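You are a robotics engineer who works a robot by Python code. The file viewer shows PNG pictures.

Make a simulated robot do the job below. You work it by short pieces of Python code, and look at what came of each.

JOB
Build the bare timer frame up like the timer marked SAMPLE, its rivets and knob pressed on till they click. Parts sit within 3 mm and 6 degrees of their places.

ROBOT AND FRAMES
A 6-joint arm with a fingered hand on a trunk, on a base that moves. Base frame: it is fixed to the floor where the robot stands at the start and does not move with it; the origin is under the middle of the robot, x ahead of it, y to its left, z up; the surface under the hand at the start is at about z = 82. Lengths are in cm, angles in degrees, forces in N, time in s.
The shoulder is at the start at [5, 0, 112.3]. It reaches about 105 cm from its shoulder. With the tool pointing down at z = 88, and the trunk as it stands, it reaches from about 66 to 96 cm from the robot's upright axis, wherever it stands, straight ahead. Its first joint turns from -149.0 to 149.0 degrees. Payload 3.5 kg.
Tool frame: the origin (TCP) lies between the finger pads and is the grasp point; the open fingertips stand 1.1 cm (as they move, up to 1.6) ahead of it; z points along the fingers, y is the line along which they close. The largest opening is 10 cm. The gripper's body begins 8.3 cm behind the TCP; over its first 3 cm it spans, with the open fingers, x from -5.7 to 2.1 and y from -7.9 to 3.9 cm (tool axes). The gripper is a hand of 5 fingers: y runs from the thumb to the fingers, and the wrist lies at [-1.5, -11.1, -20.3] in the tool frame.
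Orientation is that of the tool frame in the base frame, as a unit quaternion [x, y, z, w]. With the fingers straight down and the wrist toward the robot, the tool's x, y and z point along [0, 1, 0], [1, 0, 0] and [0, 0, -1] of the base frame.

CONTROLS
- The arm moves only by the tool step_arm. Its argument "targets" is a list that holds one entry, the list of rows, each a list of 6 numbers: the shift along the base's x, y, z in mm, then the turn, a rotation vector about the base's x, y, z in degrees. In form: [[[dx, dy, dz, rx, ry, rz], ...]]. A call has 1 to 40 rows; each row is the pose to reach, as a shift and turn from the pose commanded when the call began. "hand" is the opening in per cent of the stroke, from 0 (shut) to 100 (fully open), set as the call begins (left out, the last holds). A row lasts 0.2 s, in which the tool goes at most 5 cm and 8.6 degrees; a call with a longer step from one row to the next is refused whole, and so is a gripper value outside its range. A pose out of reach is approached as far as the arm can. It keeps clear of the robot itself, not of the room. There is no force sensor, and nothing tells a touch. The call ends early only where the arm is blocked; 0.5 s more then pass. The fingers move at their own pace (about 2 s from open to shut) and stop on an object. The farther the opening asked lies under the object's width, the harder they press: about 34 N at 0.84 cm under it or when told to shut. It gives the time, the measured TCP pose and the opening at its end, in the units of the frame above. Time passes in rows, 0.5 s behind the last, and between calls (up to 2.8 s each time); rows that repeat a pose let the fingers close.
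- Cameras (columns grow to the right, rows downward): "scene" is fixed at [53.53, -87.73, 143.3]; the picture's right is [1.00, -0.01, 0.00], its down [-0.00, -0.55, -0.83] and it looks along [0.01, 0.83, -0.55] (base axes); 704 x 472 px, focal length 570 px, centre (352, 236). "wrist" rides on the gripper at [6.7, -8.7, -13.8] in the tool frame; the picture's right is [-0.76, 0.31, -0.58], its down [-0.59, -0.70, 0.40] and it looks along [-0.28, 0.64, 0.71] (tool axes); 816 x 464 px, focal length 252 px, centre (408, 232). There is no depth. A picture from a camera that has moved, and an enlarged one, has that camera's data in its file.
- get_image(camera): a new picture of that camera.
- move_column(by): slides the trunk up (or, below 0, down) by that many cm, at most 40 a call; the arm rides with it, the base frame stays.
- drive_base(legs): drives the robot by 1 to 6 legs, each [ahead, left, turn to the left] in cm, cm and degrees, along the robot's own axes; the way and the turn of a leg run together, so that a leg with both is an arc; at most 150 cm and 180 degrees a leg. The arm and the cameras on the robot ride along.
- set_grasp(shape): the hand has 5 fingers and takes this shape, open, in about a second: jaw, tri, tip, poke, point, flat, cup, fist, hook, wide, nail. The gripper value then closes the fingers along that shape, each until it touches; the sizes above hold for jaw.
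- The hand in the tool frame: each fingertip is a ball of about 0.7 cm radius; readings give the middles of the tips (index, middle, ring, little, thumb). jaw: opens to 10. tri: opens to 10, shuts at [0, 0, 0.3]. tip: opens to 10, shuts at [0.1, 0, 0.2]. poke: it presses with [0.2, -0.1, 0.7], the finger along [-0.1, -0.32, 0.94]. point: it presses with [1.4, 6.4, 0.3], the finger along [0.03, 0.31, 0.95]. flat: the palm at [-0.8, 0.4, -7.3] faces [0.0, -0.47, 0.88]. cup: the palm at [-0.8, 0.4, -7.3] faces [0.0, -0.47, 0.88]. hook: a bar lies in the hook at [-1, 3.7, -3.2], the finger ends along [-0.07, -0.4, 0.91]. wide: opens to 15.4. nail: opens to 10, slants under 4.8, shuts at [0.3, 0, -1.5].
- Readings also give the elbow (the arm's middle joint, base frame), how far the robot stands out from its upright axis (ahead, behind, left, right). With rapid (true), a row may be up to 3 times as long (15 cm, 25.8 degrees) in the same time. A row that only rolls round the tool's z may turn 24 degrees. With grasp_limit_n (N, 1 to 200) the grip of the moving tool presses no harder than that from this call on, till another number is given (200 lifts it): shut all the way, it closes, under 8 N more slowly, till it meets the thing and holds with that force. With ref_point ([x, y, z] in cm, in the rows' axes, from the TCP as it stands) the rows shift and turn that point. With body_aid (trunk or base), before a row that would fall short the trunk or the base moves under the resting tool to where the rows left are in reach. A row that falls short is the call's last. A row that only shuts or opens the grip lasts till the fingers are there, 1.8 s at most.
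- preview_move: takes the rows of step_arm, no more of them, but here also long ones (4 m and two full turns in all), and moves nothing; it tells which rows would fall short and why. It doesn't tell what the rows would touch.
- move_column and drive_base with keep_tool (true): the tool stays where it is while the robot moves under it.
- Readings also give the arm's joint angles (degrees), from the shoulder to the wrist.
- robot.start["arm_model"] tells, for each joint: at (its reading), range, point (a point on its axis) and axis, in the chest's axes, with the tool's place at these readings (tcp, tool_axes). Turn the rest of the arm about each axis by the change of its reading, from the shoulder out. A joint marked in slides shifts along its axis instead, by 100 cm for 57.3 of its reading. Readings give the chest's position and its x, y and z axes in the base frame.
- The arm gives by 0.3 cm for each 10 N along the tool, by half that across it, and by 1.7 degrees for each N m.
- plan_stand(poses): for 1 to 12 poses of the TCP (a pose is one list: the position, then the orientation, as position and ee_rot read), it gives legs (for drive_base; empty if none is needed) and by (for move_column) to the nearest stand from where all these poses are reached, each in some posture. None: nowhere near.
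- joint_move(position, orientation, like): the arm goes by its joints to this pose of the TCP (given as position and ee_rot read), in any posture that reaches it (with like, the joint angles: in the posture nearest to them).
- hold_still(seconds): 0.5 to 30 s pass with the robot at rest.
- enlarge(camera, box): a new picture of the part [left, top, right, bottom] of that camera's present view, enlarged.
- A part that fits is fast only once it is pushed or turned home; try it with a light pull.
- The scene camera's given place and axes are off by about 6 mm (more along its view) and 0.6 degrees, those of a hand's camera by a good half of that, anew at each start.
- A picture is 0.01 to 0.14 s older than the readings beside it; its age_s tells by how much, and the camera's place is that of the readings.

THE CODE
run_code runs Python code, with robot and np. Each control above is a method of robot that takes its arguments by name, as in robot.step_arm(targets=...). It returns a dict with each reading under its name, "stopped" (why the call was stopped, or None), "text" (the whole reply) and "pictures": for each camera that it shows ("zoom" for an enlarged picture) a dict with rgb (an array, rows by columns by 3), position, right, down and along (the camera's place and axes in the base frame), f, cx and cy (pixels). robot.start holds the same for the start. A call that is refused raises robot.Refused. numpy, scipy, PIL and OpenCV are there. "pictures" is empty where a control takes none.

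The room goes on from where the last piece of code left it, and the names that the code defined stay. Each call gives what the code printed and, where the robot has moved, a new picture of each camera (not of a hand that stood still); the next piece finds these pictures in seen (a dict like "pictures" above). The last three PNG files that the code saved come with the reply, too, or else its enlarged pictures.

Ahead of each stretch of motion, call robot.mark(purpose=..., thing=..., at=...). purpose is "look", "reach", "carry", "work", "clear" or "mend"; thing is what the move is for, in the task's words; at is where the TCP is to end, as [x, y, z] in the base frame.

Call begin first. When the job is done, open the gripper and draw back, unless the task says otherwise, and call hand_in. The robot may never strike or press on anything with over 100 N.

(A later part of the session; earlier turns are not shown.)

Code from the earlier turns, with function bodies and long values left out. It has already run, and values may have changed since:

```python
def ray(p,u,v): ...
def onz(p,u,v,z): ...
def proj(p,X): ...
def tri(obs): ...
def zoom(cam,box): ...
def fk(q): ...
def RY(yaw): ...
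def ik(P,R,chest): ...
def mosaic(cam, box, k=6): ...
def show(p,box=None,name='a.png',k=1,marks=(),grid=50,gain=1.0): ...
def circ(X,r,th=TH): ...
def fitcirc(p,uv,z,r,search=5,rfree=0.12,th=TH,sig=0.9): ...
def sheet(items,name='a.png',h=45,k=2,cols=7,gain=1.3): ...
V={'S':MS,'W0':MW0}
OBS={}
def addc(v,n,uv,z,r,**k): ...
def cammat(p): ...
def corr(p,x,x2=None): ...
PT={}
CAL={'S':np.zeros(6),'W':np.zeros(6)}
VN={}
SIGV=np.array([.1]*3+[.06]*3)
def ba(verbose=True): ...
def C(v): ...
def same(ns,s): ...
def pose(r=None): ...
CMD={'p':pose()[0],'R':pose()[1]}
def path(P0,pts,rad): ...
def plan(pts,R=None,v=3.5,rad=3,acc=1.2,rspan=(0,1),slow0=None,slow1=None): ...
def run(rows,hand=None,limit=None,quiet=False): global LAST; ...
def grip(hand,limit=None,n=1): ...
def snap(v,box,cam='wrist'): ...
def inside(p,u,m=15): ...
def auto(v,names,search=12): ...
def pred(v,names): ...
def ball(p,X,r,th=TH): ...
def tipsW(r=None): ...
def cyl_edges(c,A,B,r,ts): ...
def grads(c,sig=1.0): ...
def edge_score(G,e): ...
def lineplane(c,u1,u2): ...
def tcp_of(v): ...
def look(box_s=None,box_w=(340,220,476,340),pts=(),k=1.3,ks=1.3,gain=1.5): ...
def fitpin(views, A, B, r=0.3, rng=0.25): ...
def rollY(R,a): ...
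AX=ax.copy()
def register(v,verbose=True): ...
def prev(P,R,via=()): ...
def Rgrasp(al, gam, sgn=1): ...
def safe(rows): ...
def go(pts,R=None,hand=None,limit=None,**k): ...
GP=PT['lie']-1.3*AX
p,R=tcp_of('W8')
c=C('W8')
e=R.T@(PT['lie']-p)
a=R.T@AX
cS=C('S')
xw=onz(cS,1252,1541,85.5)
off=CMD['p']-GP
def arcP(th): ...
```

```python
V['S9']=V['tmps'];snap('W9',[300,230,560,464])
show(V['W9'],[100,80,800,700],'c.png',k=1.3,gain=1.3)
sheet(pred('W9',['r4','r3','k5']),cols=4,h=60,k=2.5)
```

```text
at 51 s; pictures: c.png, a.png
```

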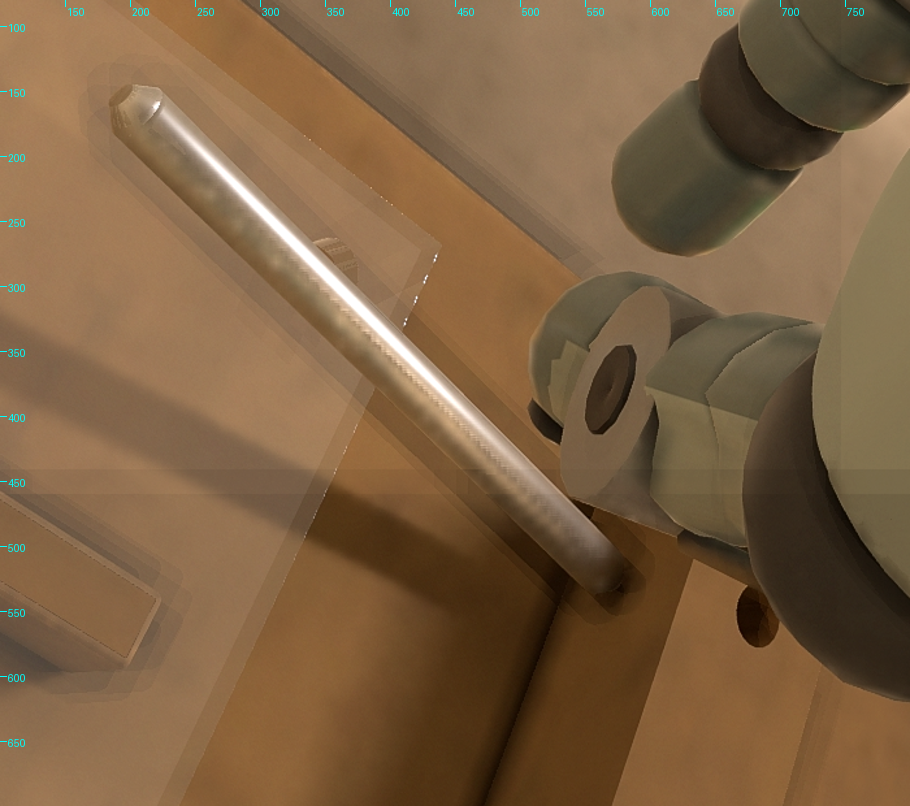

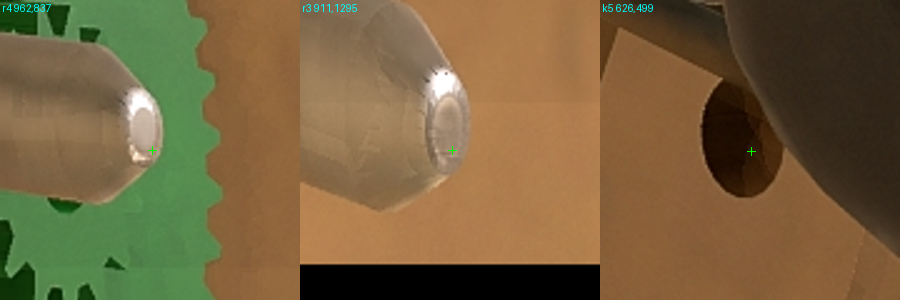

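```python
OBS['W9','r4']=np.array([962+144/2.5,837+130/2.5]);OBS['W9','r3']=np.array([911+149/2.5,1295+128/2.5]);OBS['W9','k5']=np.array([626+143/2.5,499+136/2.5])
OBS['W9','lie2']=np.array([100+121/1.3,80+95/1.3]);OBS['S9','lie2']=np.array([768,481])/1.3
ba(False);print(CAL,VN['W9'],PT['lie2'])
p,R=tcp_of('W9');print(p,p-CMD['p'])
cs,cw=C('S9'),C('W9')
n1,o1=lineplane(cs,(226/1.3,547/1.3),(752/1.3,482.5/1.3));n2,o2=lineplane(cw,(100+140/1.3,80+114/1.3),(100+602/1.3,80+568/1.3))
ax=np.cross(n1,n2);ax/=np.linalg.norm(ax);ax*=np.sign(ax[0]);print(ax,np.degrees(np.arcsin(ax[2])),np.degrees(np.arctan2(ax[1],ax[0])),PT['lie2']-9*ax)
```

```text
{'S': array([ 0.215,  0.082, -0.131, -0.842, -0.178, -0.695]), 'W': array([-0.357, -0.154, -0.101,  0.019,  0.104, -0.167])} [-0.01   0.009 -0.009 -0.05   0.008 -0.048] [ 74.329 -39.848  86.169]
[ 70.566 -39.57   90.232] [0.135 0.022 0.063]
[ 0.975 -0.033  0.218] 12.589264088593533 -1.9218025111863186 [ 65.55  -39.553  84.208]
at 51 s; pictures: none, as the robot has not moved
```

```python
AX=ax.copy();CMD['p']=p.copy()
Rp=rollY(RY(-91.9),-10);GP=PT['lie2']-1.35*AX;Pp=GP-Rp@[.07,0.03,.26]
print(Rp.T@[0,0,-1],Pp)
robot.mark(purpose='mend',thing='fallen pin',at=Pp.round(2).tolist())
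go([Pp+[0,0,2.2],Pp],Rp,hand=14,v=1.5,rad=1.2,slow1=(1.2,.7))
def wland(v,box,names,h=50,k=3):
    snap(v,box);sheet(pred(v,names),cols=4,h=h,k=k,name='c.png')
look(pts=[PT['lie2'],GP]);wland('W10',[340,220,560,464],['lie2','r4','k5'])
```

```text
[0.174 0.    0.985] [ 72.989 -39.773  86.143]
t 52.0 rows 5 pos [ 72.78 -39.86  86.09] err [-0.209 -0.087 -0.053] rot err [ 0.171 -0.133 -0.071] w 1.25 tips [0.01, 1.41, 0.27] [-0.89, -1.06, -3.21] [0.0, -1.44, 0.28] stop None
tcp by camera [ 73.04  -39.858  86.122] cmd [ 72.989 -39.773  86.143]
at 52 s; pictures: scene, wrist, a.png, b.png, c.png
```

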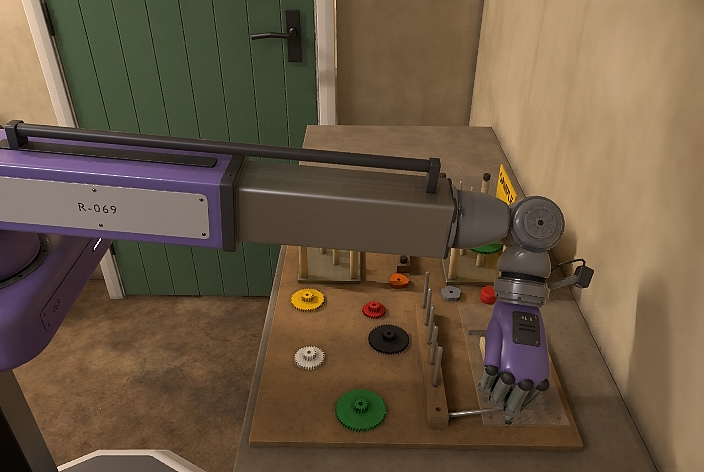

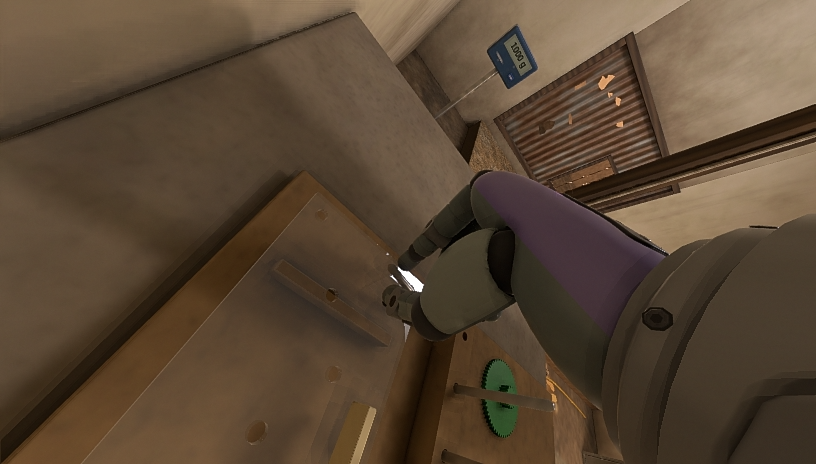

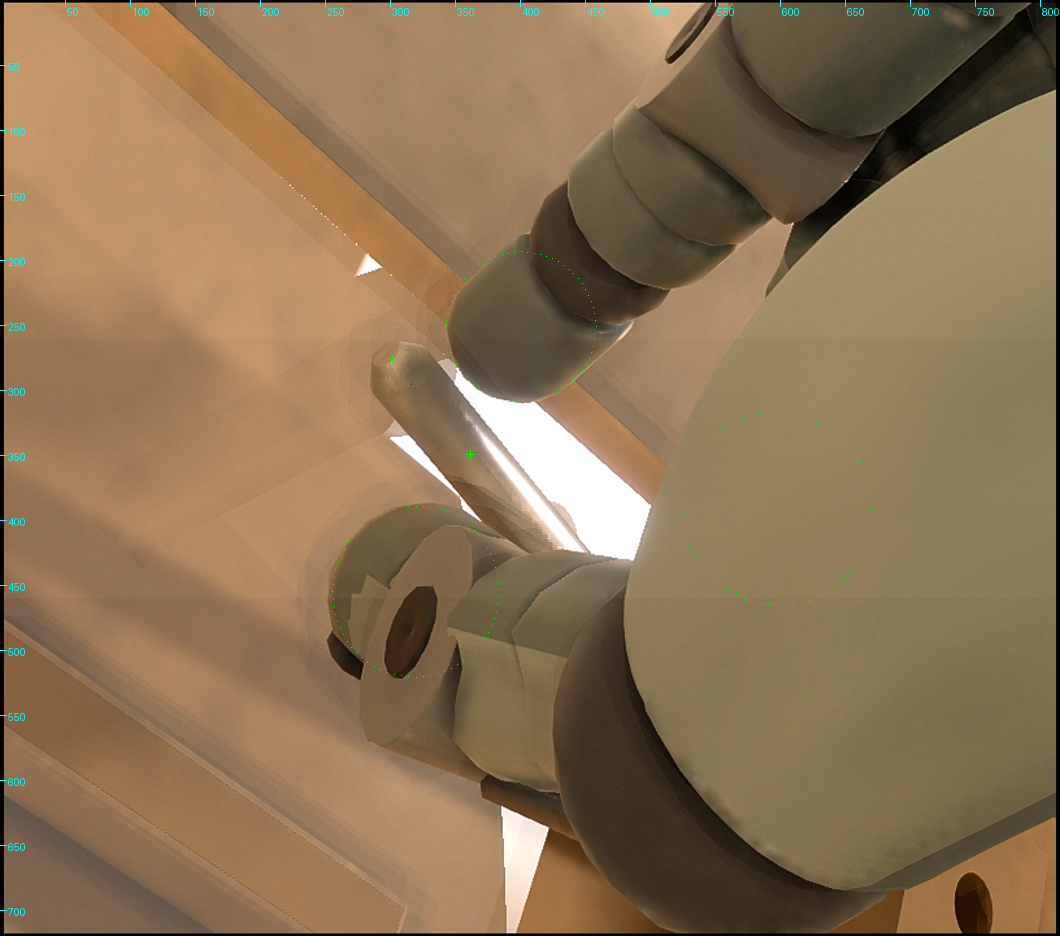

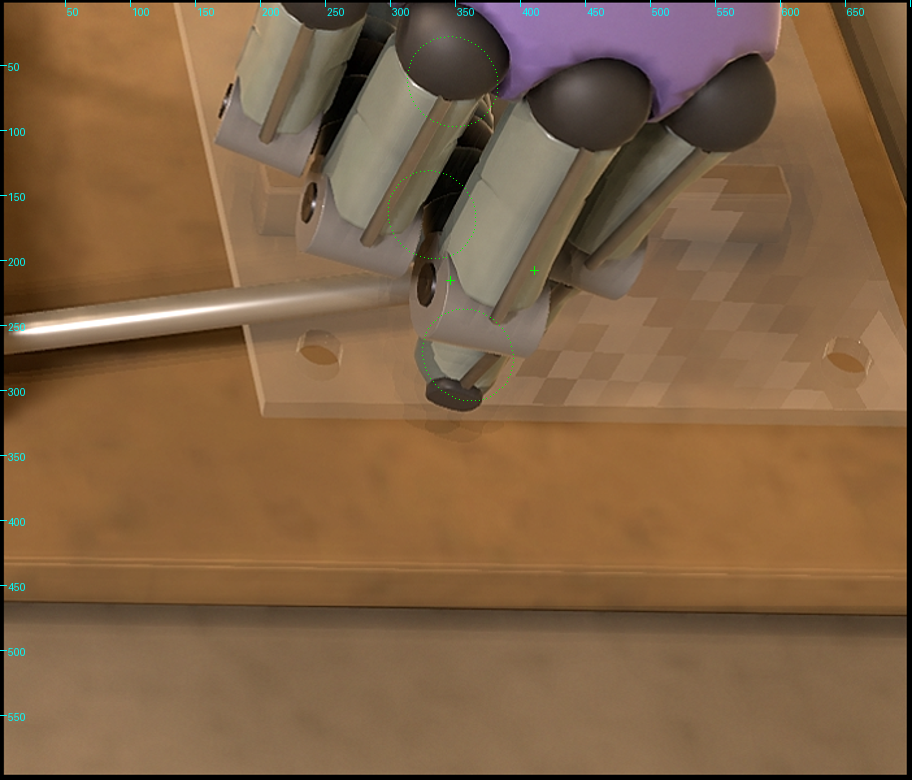

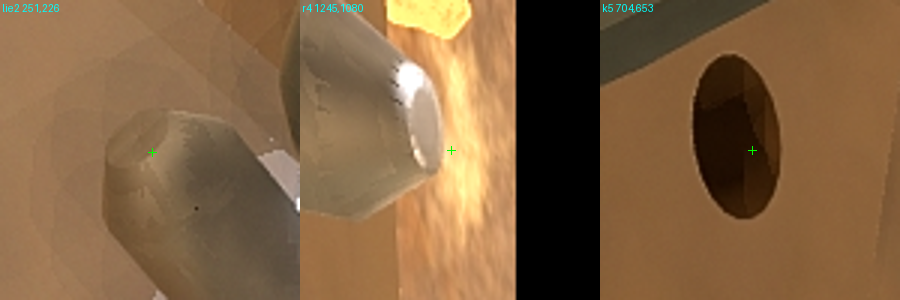

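```python
OBS['W10','lie2']=np.array([251+138/3,226+141/3]);OBS['W10','r4']=np.array([1245+125/3,1080+130/3]);OBS['W10','k5']=np.array([704+137/3,653+136/3])
register('W10');p,R=tcp_of('W10')
e=R.T@(PT['lie2']-p);a=R.T@AX;m=e+a*(0.03-e[0])/a[0];print('end',e,'axis',a,'at x=0.03',m)
assert abs(m[2]-.28)<.12 and abs(m[1])<.15
robot.mark(purpose='mend',thing='fallen pin',at=CMD['p'].round(2).tolist())
grip(0,limit=5)
LAST=robot.hold_still(seconds=0.7);print(LAST['time_s'],LAST['grip_width'],LAST['fingertips'])
look(pts=[PT['lie2'],GP])
```

```text
W10 VN [ 0.01   0.023 -0.019 -0.042  0.029  0.049] res {'lie2': 0.3, 'r4': 0.3, 'k5': 0.9} tcp [ 72.991 -39.823  86.174] tcp-cmd [ 0.002 -0.05   0.03 ] rot [ 0.193 -0.163 -0.122]
end [ 1.319 -0.023 -0.224] axis [ 0.924 -0.002 -0.382] at x=0.03 [ 0.03  -0.019  0.308]
t 53.2 rows 1 pos [ 72.85 -39.78  86.16] err [-0.139 -0.007  0.017] rot err [ 0.171 -0.133 -0.071] w 1.13 tips [0.05, 1.22, 0.27] [-0.91, -1.05, -2.99] [0.03, -0.8, 0.32] stop None
53.9 1.25 [[0.07, 1.18, 0.22], [-0.81, -0.98, -3.35], [-2.38, -1.85, -4.54], [-3.18, -1.66, -5.38], [0.21, -0.18, 0.19]]
tcp by camera [ 73.041 -39.876  86.077] cmd [ 72.989 -39.773  86.143]
at 54 s; pictures: scene, wrist, a.png, b.png
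```

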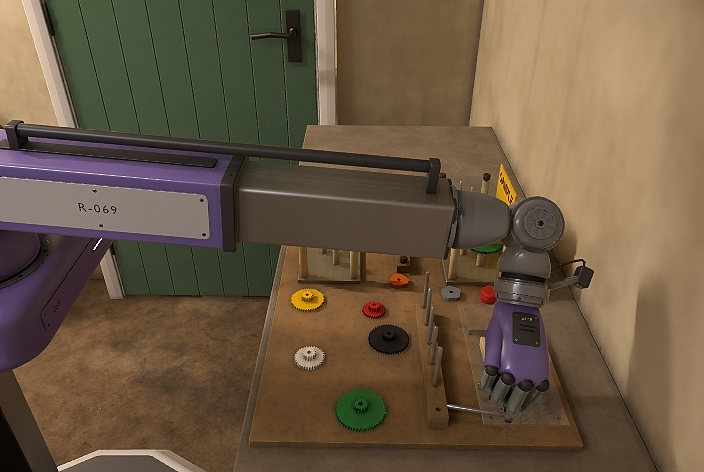

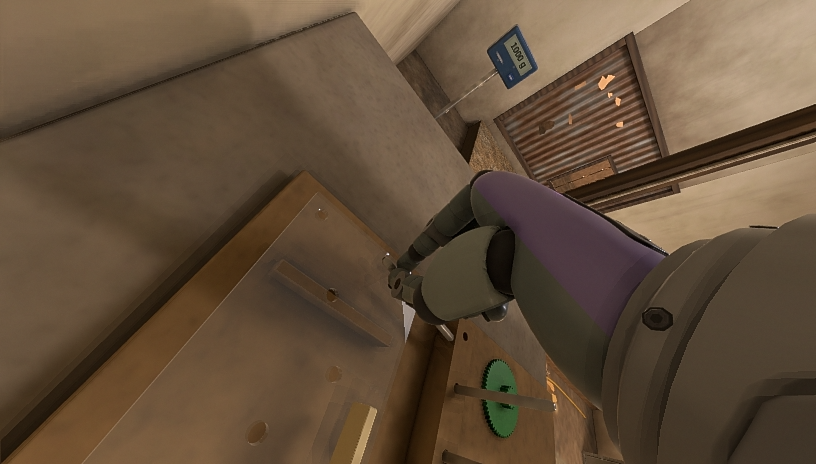

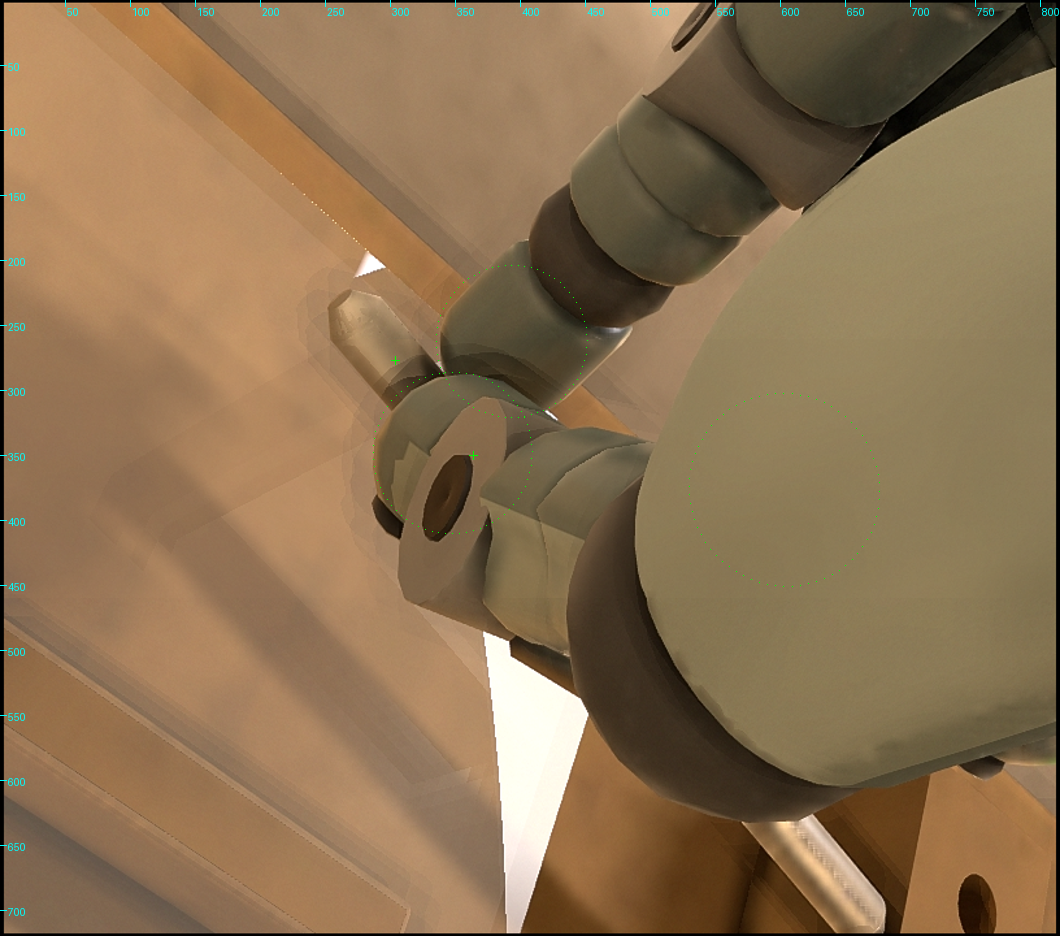

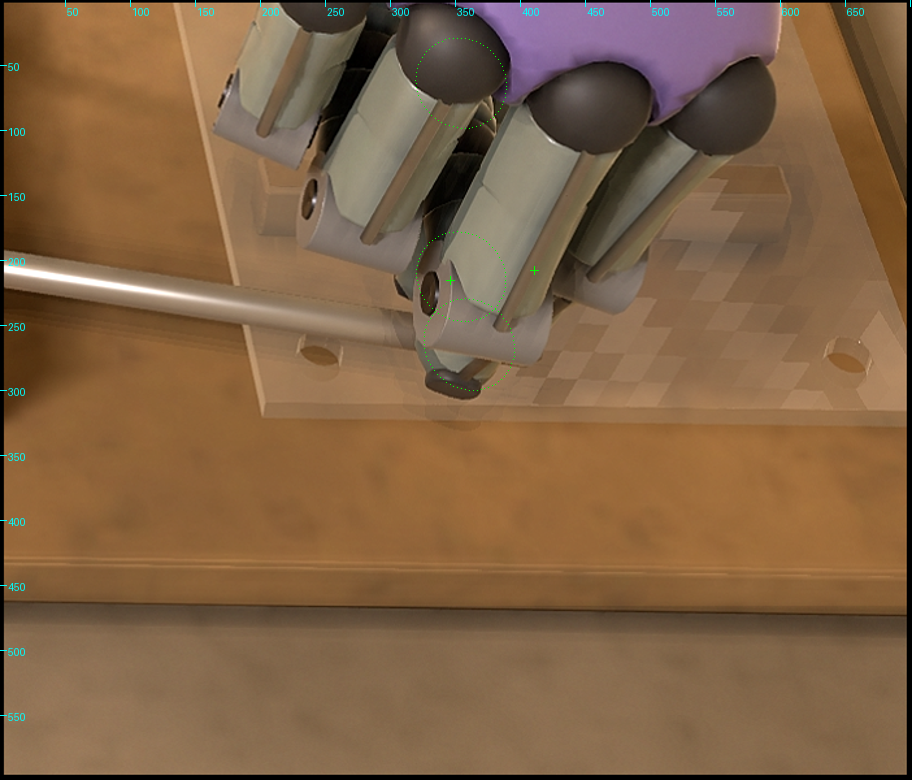

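```python
robot.mark(purpose='mend',thing='fallen pin',at=(CMD['p']+[0,0,2.5]).round(2).tolist())
run([[0,0,0,0,0,0],[0,0,3,0,0,0],[0,0,12,0,0,0],[0,0,25,0,0,0]],hand=20,limit=200)
snap('S11',[420,370,560,450],'scene');show(V['S11'],None,'b.png',k=1.3,gain=1.4)
wland('W11',[300,220,560,464],['r4','k5']);show(V['W11'],[100,80,1100,880],'a.png',k=1,gain=1.3)
```

```text
t 55.7 rows 4 pos [ 72.71 -39.77  88.48] err [-0.279  0.003 -0.163] rot err [ 0.171 -0.133 -0.071] w 2.11 tips [0.16, 1.65, 0.45] [-0.84, -1.08, -3.19] [-0.01, -1.79, 0.24] stop None
at 56 s; pictures: scene, wrist, b.png, c.png, a.png
```

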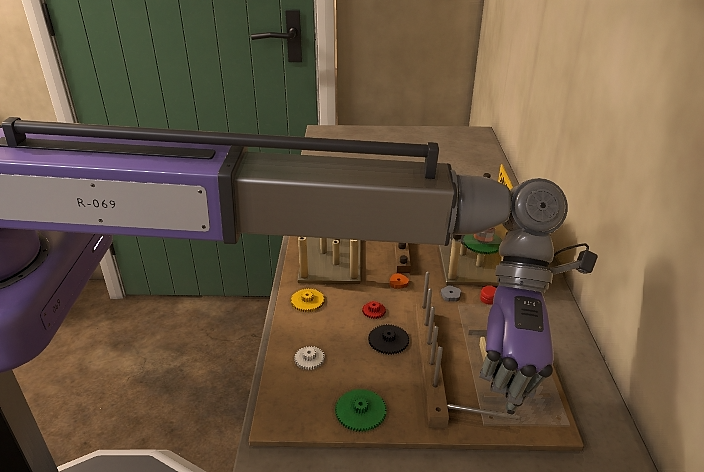

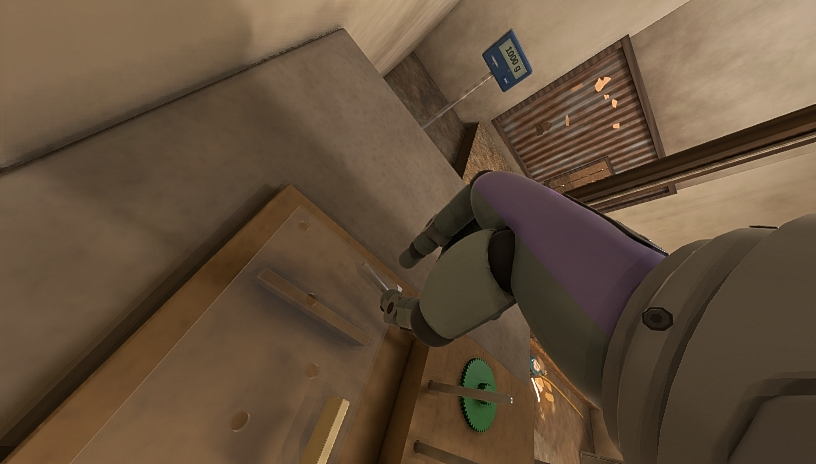

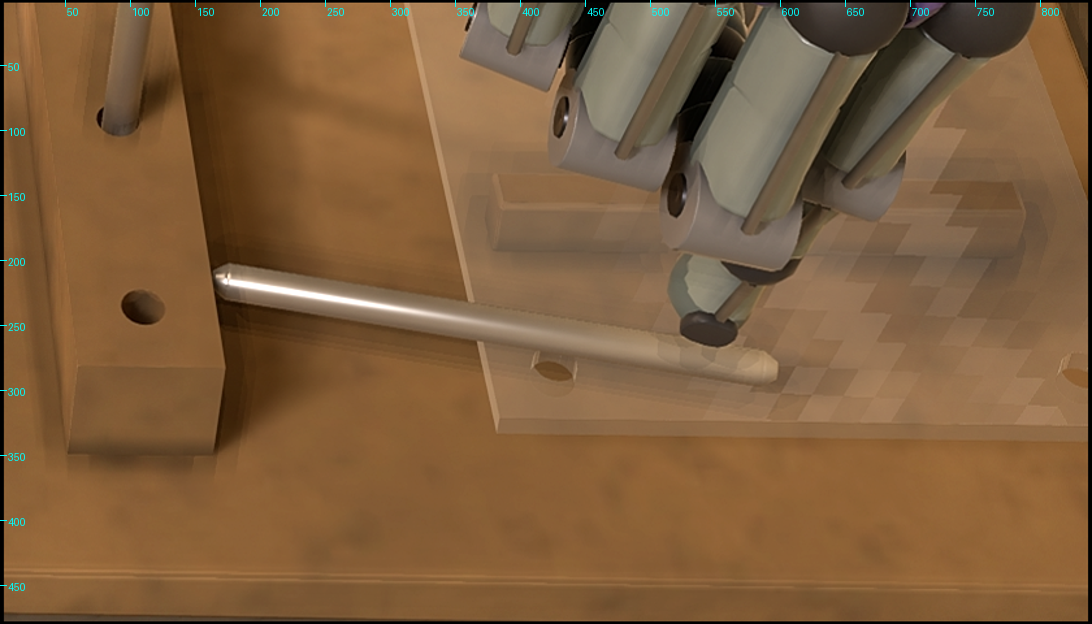

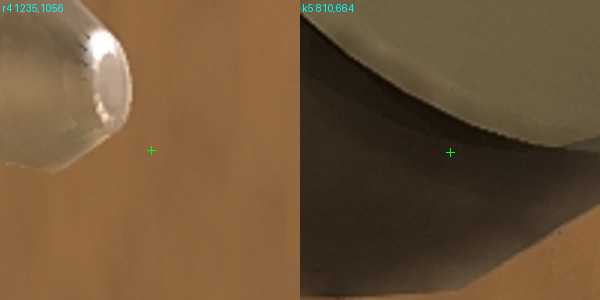

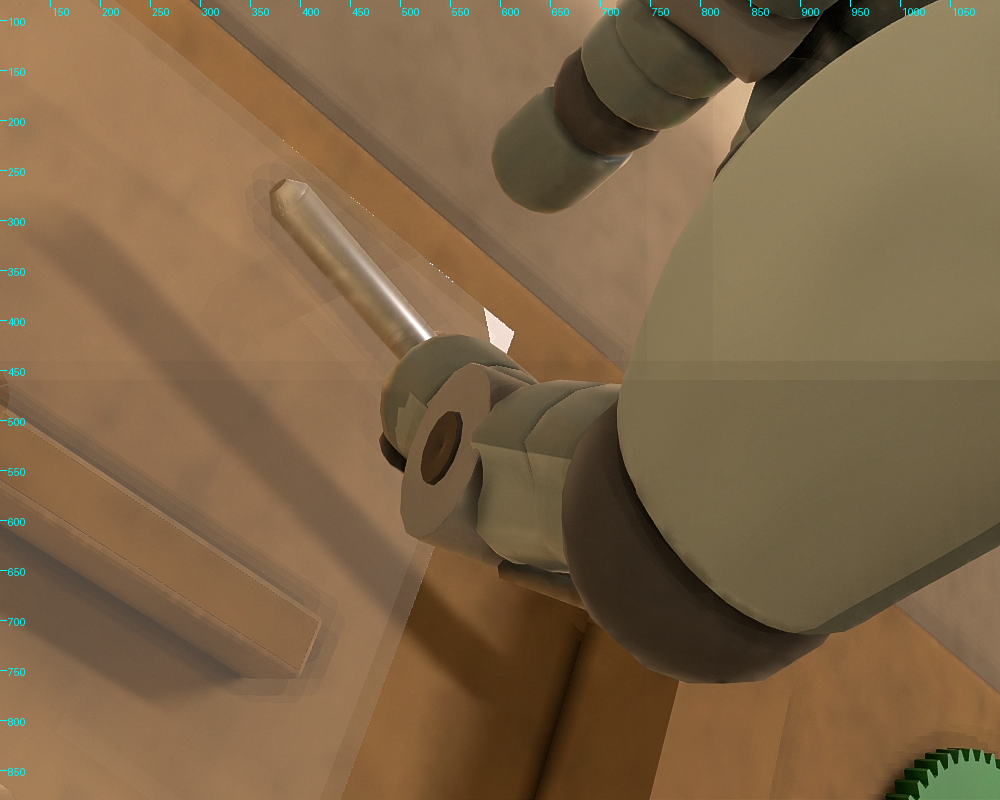

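```python
OBS['W11','r4']=np.array([1235+110/3,1056+83/3]);OBS['W11','lie3']=np.array([378.,266.]);OBS['S11','lie3']=np.array([778,371])/1.3
ba(False);print(CAL,VN['W11'],PT['lie3'])
p,R=tcp_of('W11');print(p,p-CMD['p']);CMD['p']=p.copy()
cs=C('S11');zz=PT['lie3'][2];EL=onz(cs,213/1.3,280/1.3,zz);ER=PT['lie3'];print(EL,ER,np.linalg.norm(ER-EL))
AX=(ER-EL)/np.linalg.norm(ER-EL);yw=np.degrees(np.arctan2(AX[1],AX[0]));print(yw)
Rp=rollY(RY(-90+yw),-10);GP=EL+1.7*AX;Pp=GP-Rp@[.05,0.06,.27]
print(Pp,Rp.T@(PT['r4']-Pp))
robot.mark(purpose='mend',thing='fallen pin',at=Pp.round(2).tolist())
go([Pp+[0.3,0,2.6],Pp],Rp,hand=14,v=2,rad=1.2,slow1=(1.5,.7),rspan=(0,.7))
look(pts=[ER,EL,GP]);wland('W12',[240,150,560,464],['lie3','r4','k5'])
```

```text
{'S': array([ 0.202,  0.092, -0.121, -0.858, -0.185, -0.747]), 'W': array([-0.378, -0.138, -0.099,  0.029,  0.114, -0.177])} [ 0.009  0.023 -0.026 -0.077  0.115  0.07 ] [ 74.442 -40.744  85.137]
[ 72.979 -39.879  88.593] [-0.01  -0.106 -0.05 ]
[ 65.542 -38.84   85.137] [ 74.442 -40.744  85.137] 9.100443948102551
-12.072731026850164
[ 67.215 -39.137  85.412] [-4.55  -3.083 -6.22 ]
t 57.6 rows 7 pos [ 67.04 -39.04  85.3 ] err [-0.175  0.097 -0.112] rot err [-0.245  0.06  -0.002] w 1.37 tips [0.05, 1.48, 0.38] [-0.9, -1.25, -3.19] [-0.03, -1.52, 0.29] stop None
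tcp by camera [ 67.391 -39.108  85.293] cmd [ 67.215 -39.137  85.412]
at 58 s; pictures: scene, wrist, a.png, b.png, c.png
```

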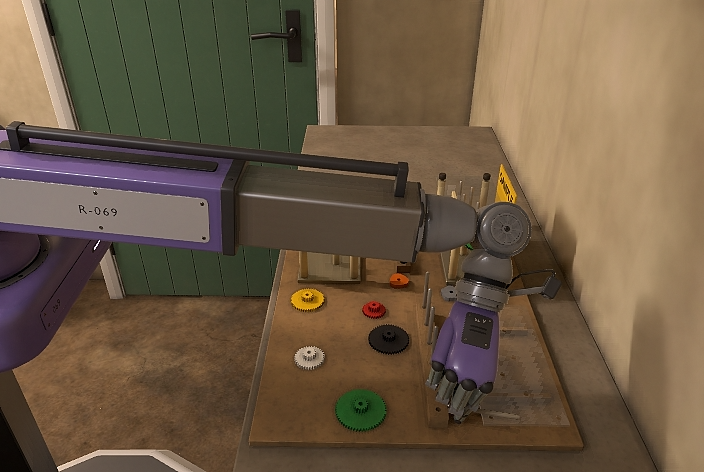

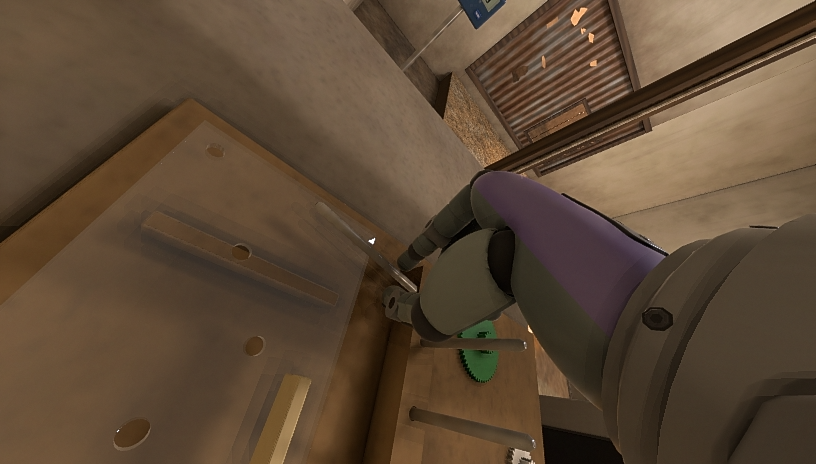

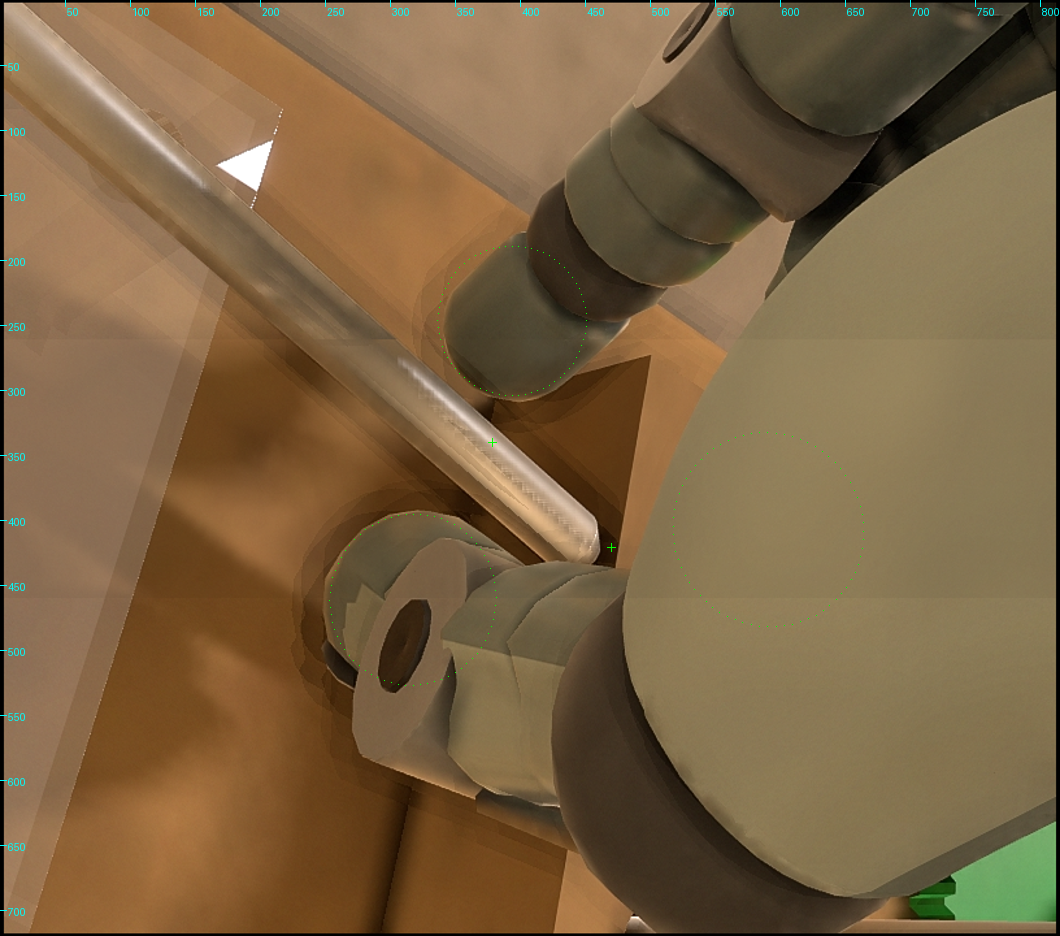

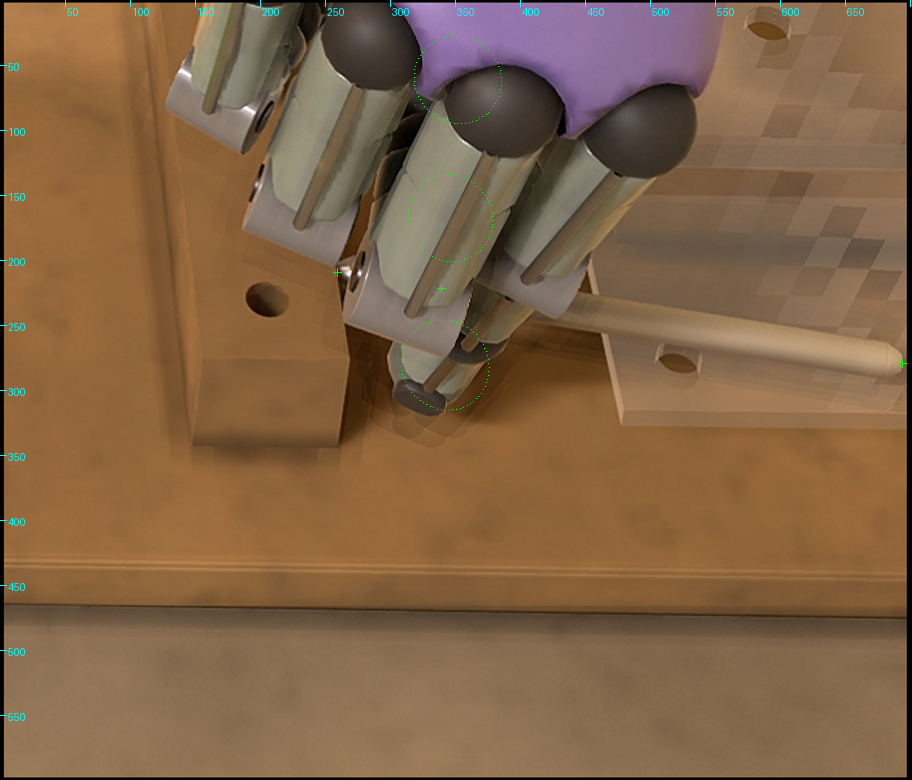

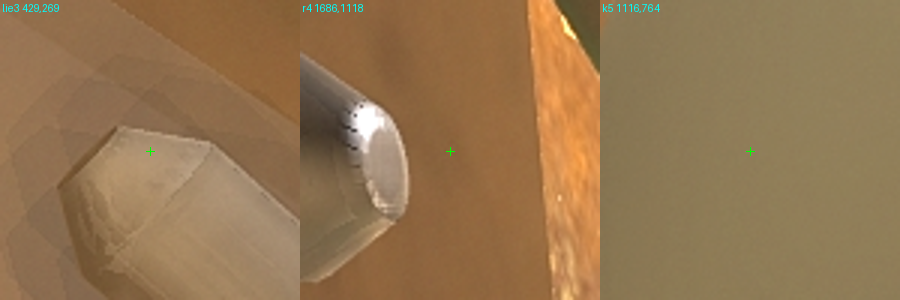

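```python
OBS['W12','lie3']=np.array([458.7,321.7]);OBS['W12','r4']=np.array([1715,1174.])
register('W12');p,R=tcp_of('W12')
e=R.T@(ER-p);a=R.T@AX;m=e+a*(0.03-e[0])/a[0];print('end',e,'axis',a,'at x=0.03',m)
assert abs(m[2]-.28)<.12 and abs(m[1])<.2
grip(4)
look(pts=[ER,EL,GP])
```

```text
W12 VN [-0.005  0.028  0.004 -0.126 -0.07   0.111] res {'lie3': 0.2, 'r4': 0.3} tcp [ 67.259 -39.18   85.41 ] tcp-cmd [ 0.044 -0.044 -0.002] rot [-0.042  0.086 -0.102]
end [ 7.285  0.013 -1.017] axis [ 0.985 -0.002 -0.175] at x=0.03 [0.03  0.026 0.272]
t 59.0 rows 1 pos [ 67.02 -38.99  85.31] err [-0.195  0.147 -0.102] rot err [-0.245  0.06  -0.002] w 0.05 tips [0.2, 0.45, 0.21] [-0.89, -1.3, -3.88] [-0.29, -1.0, 0.18] stop None
tcp by camera [ 67.374 -39.062  85.302] cmd [ 67.215 -39.137  85.412]
at 59 s; pictures: scene, wrist, a.png, b.png
```

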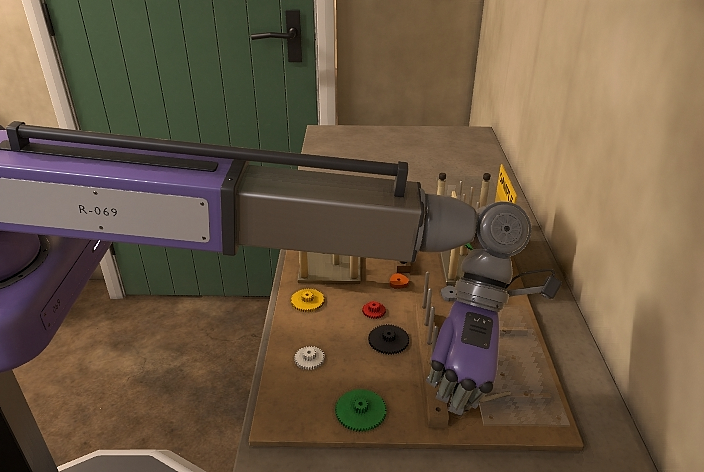

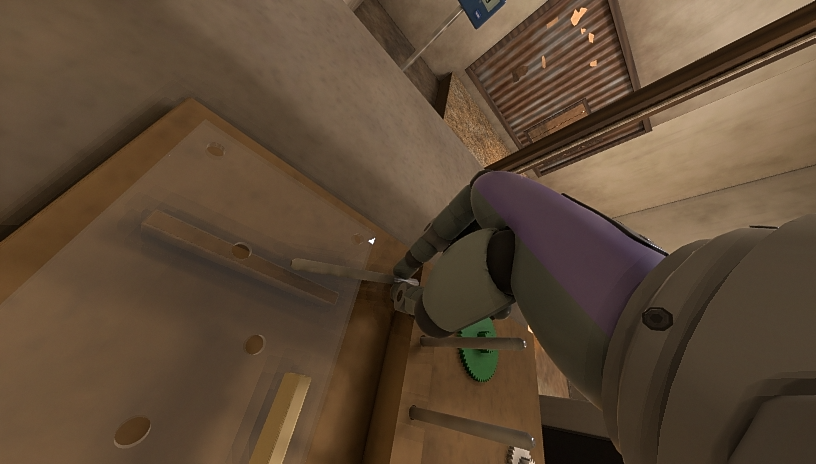

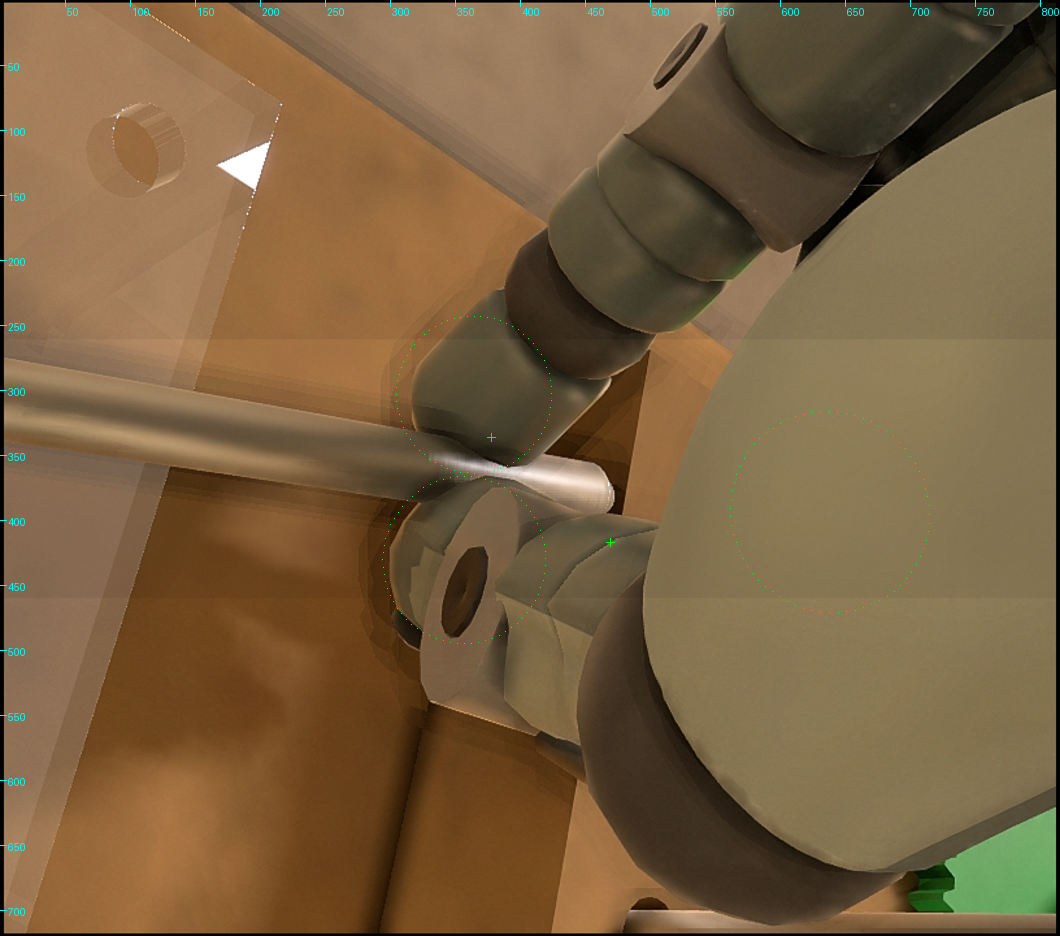

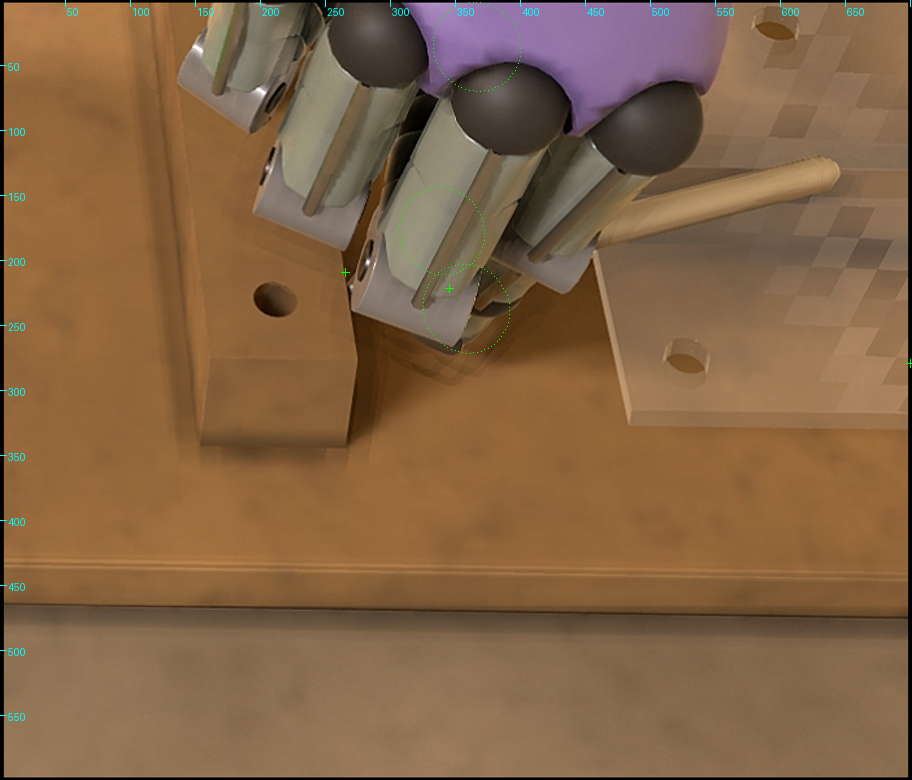

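```python
V['S13']=V['tmps'];wland('W13',[240,150,560,464],['r4','r3']);show(V['W13'],[250,550,1200,1000],'a.png',k=1.2,gain=1.5)
```

```text
at 59 s; pictures: c.png, a.png
```

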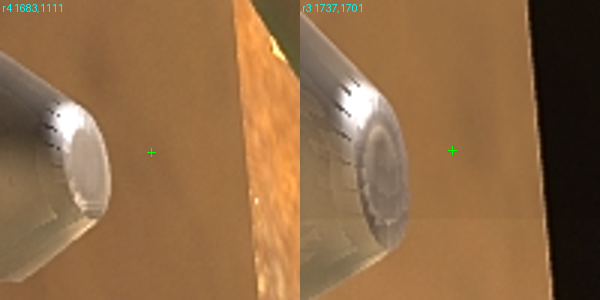

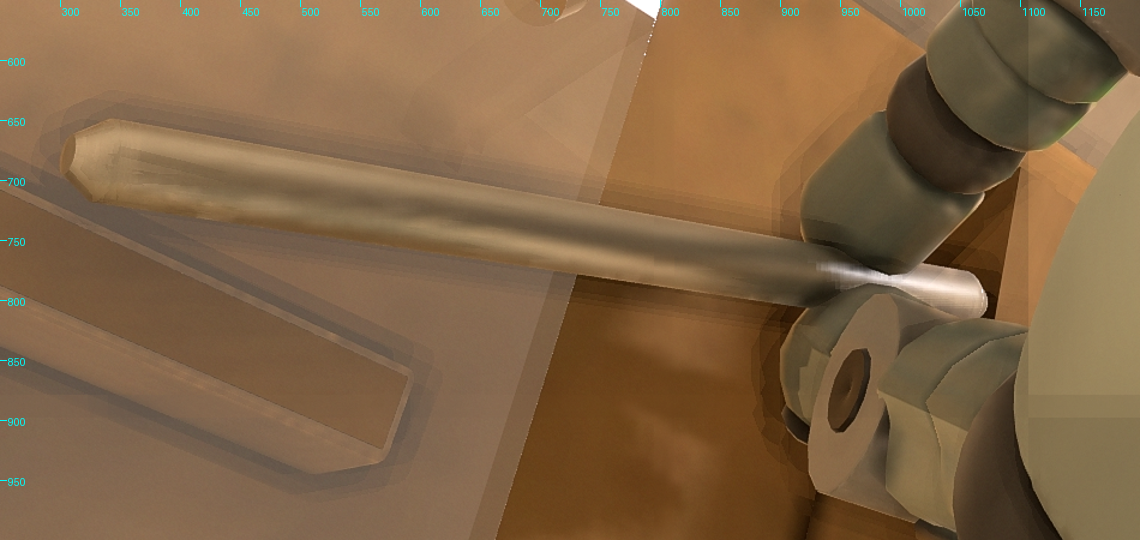

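```python
OBS['W13','r4']=np.array([1683+87/3,1111+168/3]);OBS['W13','r3']=np.array([1737+83/3,1701+165/3])
register('W13');p,R=tcp_of('W13');cs,cw=C('S13'),C('W13')
E,e=tri([(cs,838/1.3,169/1.3),(cw,250+67/1.2,550+153/1.2)]);print(E,e)
n1,o1=lineplane(cs,(603/1.3,229/1.3),(820/1.3,172/1.3));n2,o2=lineplane(cw,(250+108/1.2,550+160/1.2),(250+975/1.2,550+294/1.2))
ax=np.cross(n1,n2);ax/=np.linalg.norm(ax);ax*=np.sign(ax[0]);print(ax,E-9.1*ax)
o,d=ray(cw,250+988/1.2,550+297/1.2)
ts=np.linspace(10,25,1500);Q=o+ts[:,None]*d;j=np.argmin(abs(np.linalg.norm(Q-E,axis=1)-9.05)+(ts<17)*9);print('left end by length',Q[j],ts[j])
for ax_ in (ax,(E-Q[j])/9.05):
    e=R.T@(E-p);a=R.T@ax_;m=e+a*(-0.1-e[0])/a[0];print('axis',a,'at pinch',m)
```

```text
W13 VN [-0.028  0.02  -0.003 -0.066 -0.054  0.133] res {'r4': 1.2, 'r3': 0.7} tcp [ 67.304 -39.121  85.442] tcp-cmd [0.088 0.016 0.03 ] rot [-0.068  0.072 -0.094]
[ 74.295 -36.827  85.225] [0.10495976476851199, 0.10495976476849524]
[0.96  0.281 0.016] [ 65.563 -39.386  85.078]
left end by length [ 65.606 -39.348  85.375] 18.84589726484323
axis [ 0.862 -0.477 -0.17 ] at pinch [-0.1   -0.181  0.36 ]
axis [ 0.869 -0.475 -0.138] at pinch [-0.1   -0.227  0.114]
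at 59 s; pictures: none, as the robot has not moved
```

```python
robot.mark(purpose='mend',thing='fallen pin',at=CMD['p'].round(2).tolist())
grip(0,limit=6,n=3)
look(box_w=(270,190,476,340),k=1)
```

```text
t 60.1 rows 3 pos [ 67.02 -38.99  85.31] err [-0.195  0.147 -0.102] rot err [-0.245  0.06  -0.002] w 0.09 tips [0.18, 0.52, 0.11] [-0.81, -1.51, -4.88] [0.05, -0.59, 0.22] stop None
tcp by camera [ 67.375 -39.062  85.301] cmd [ 67.215 -39.137  85.412]
at 60 s; pictures: scene, wrist, a.png, b.png
```

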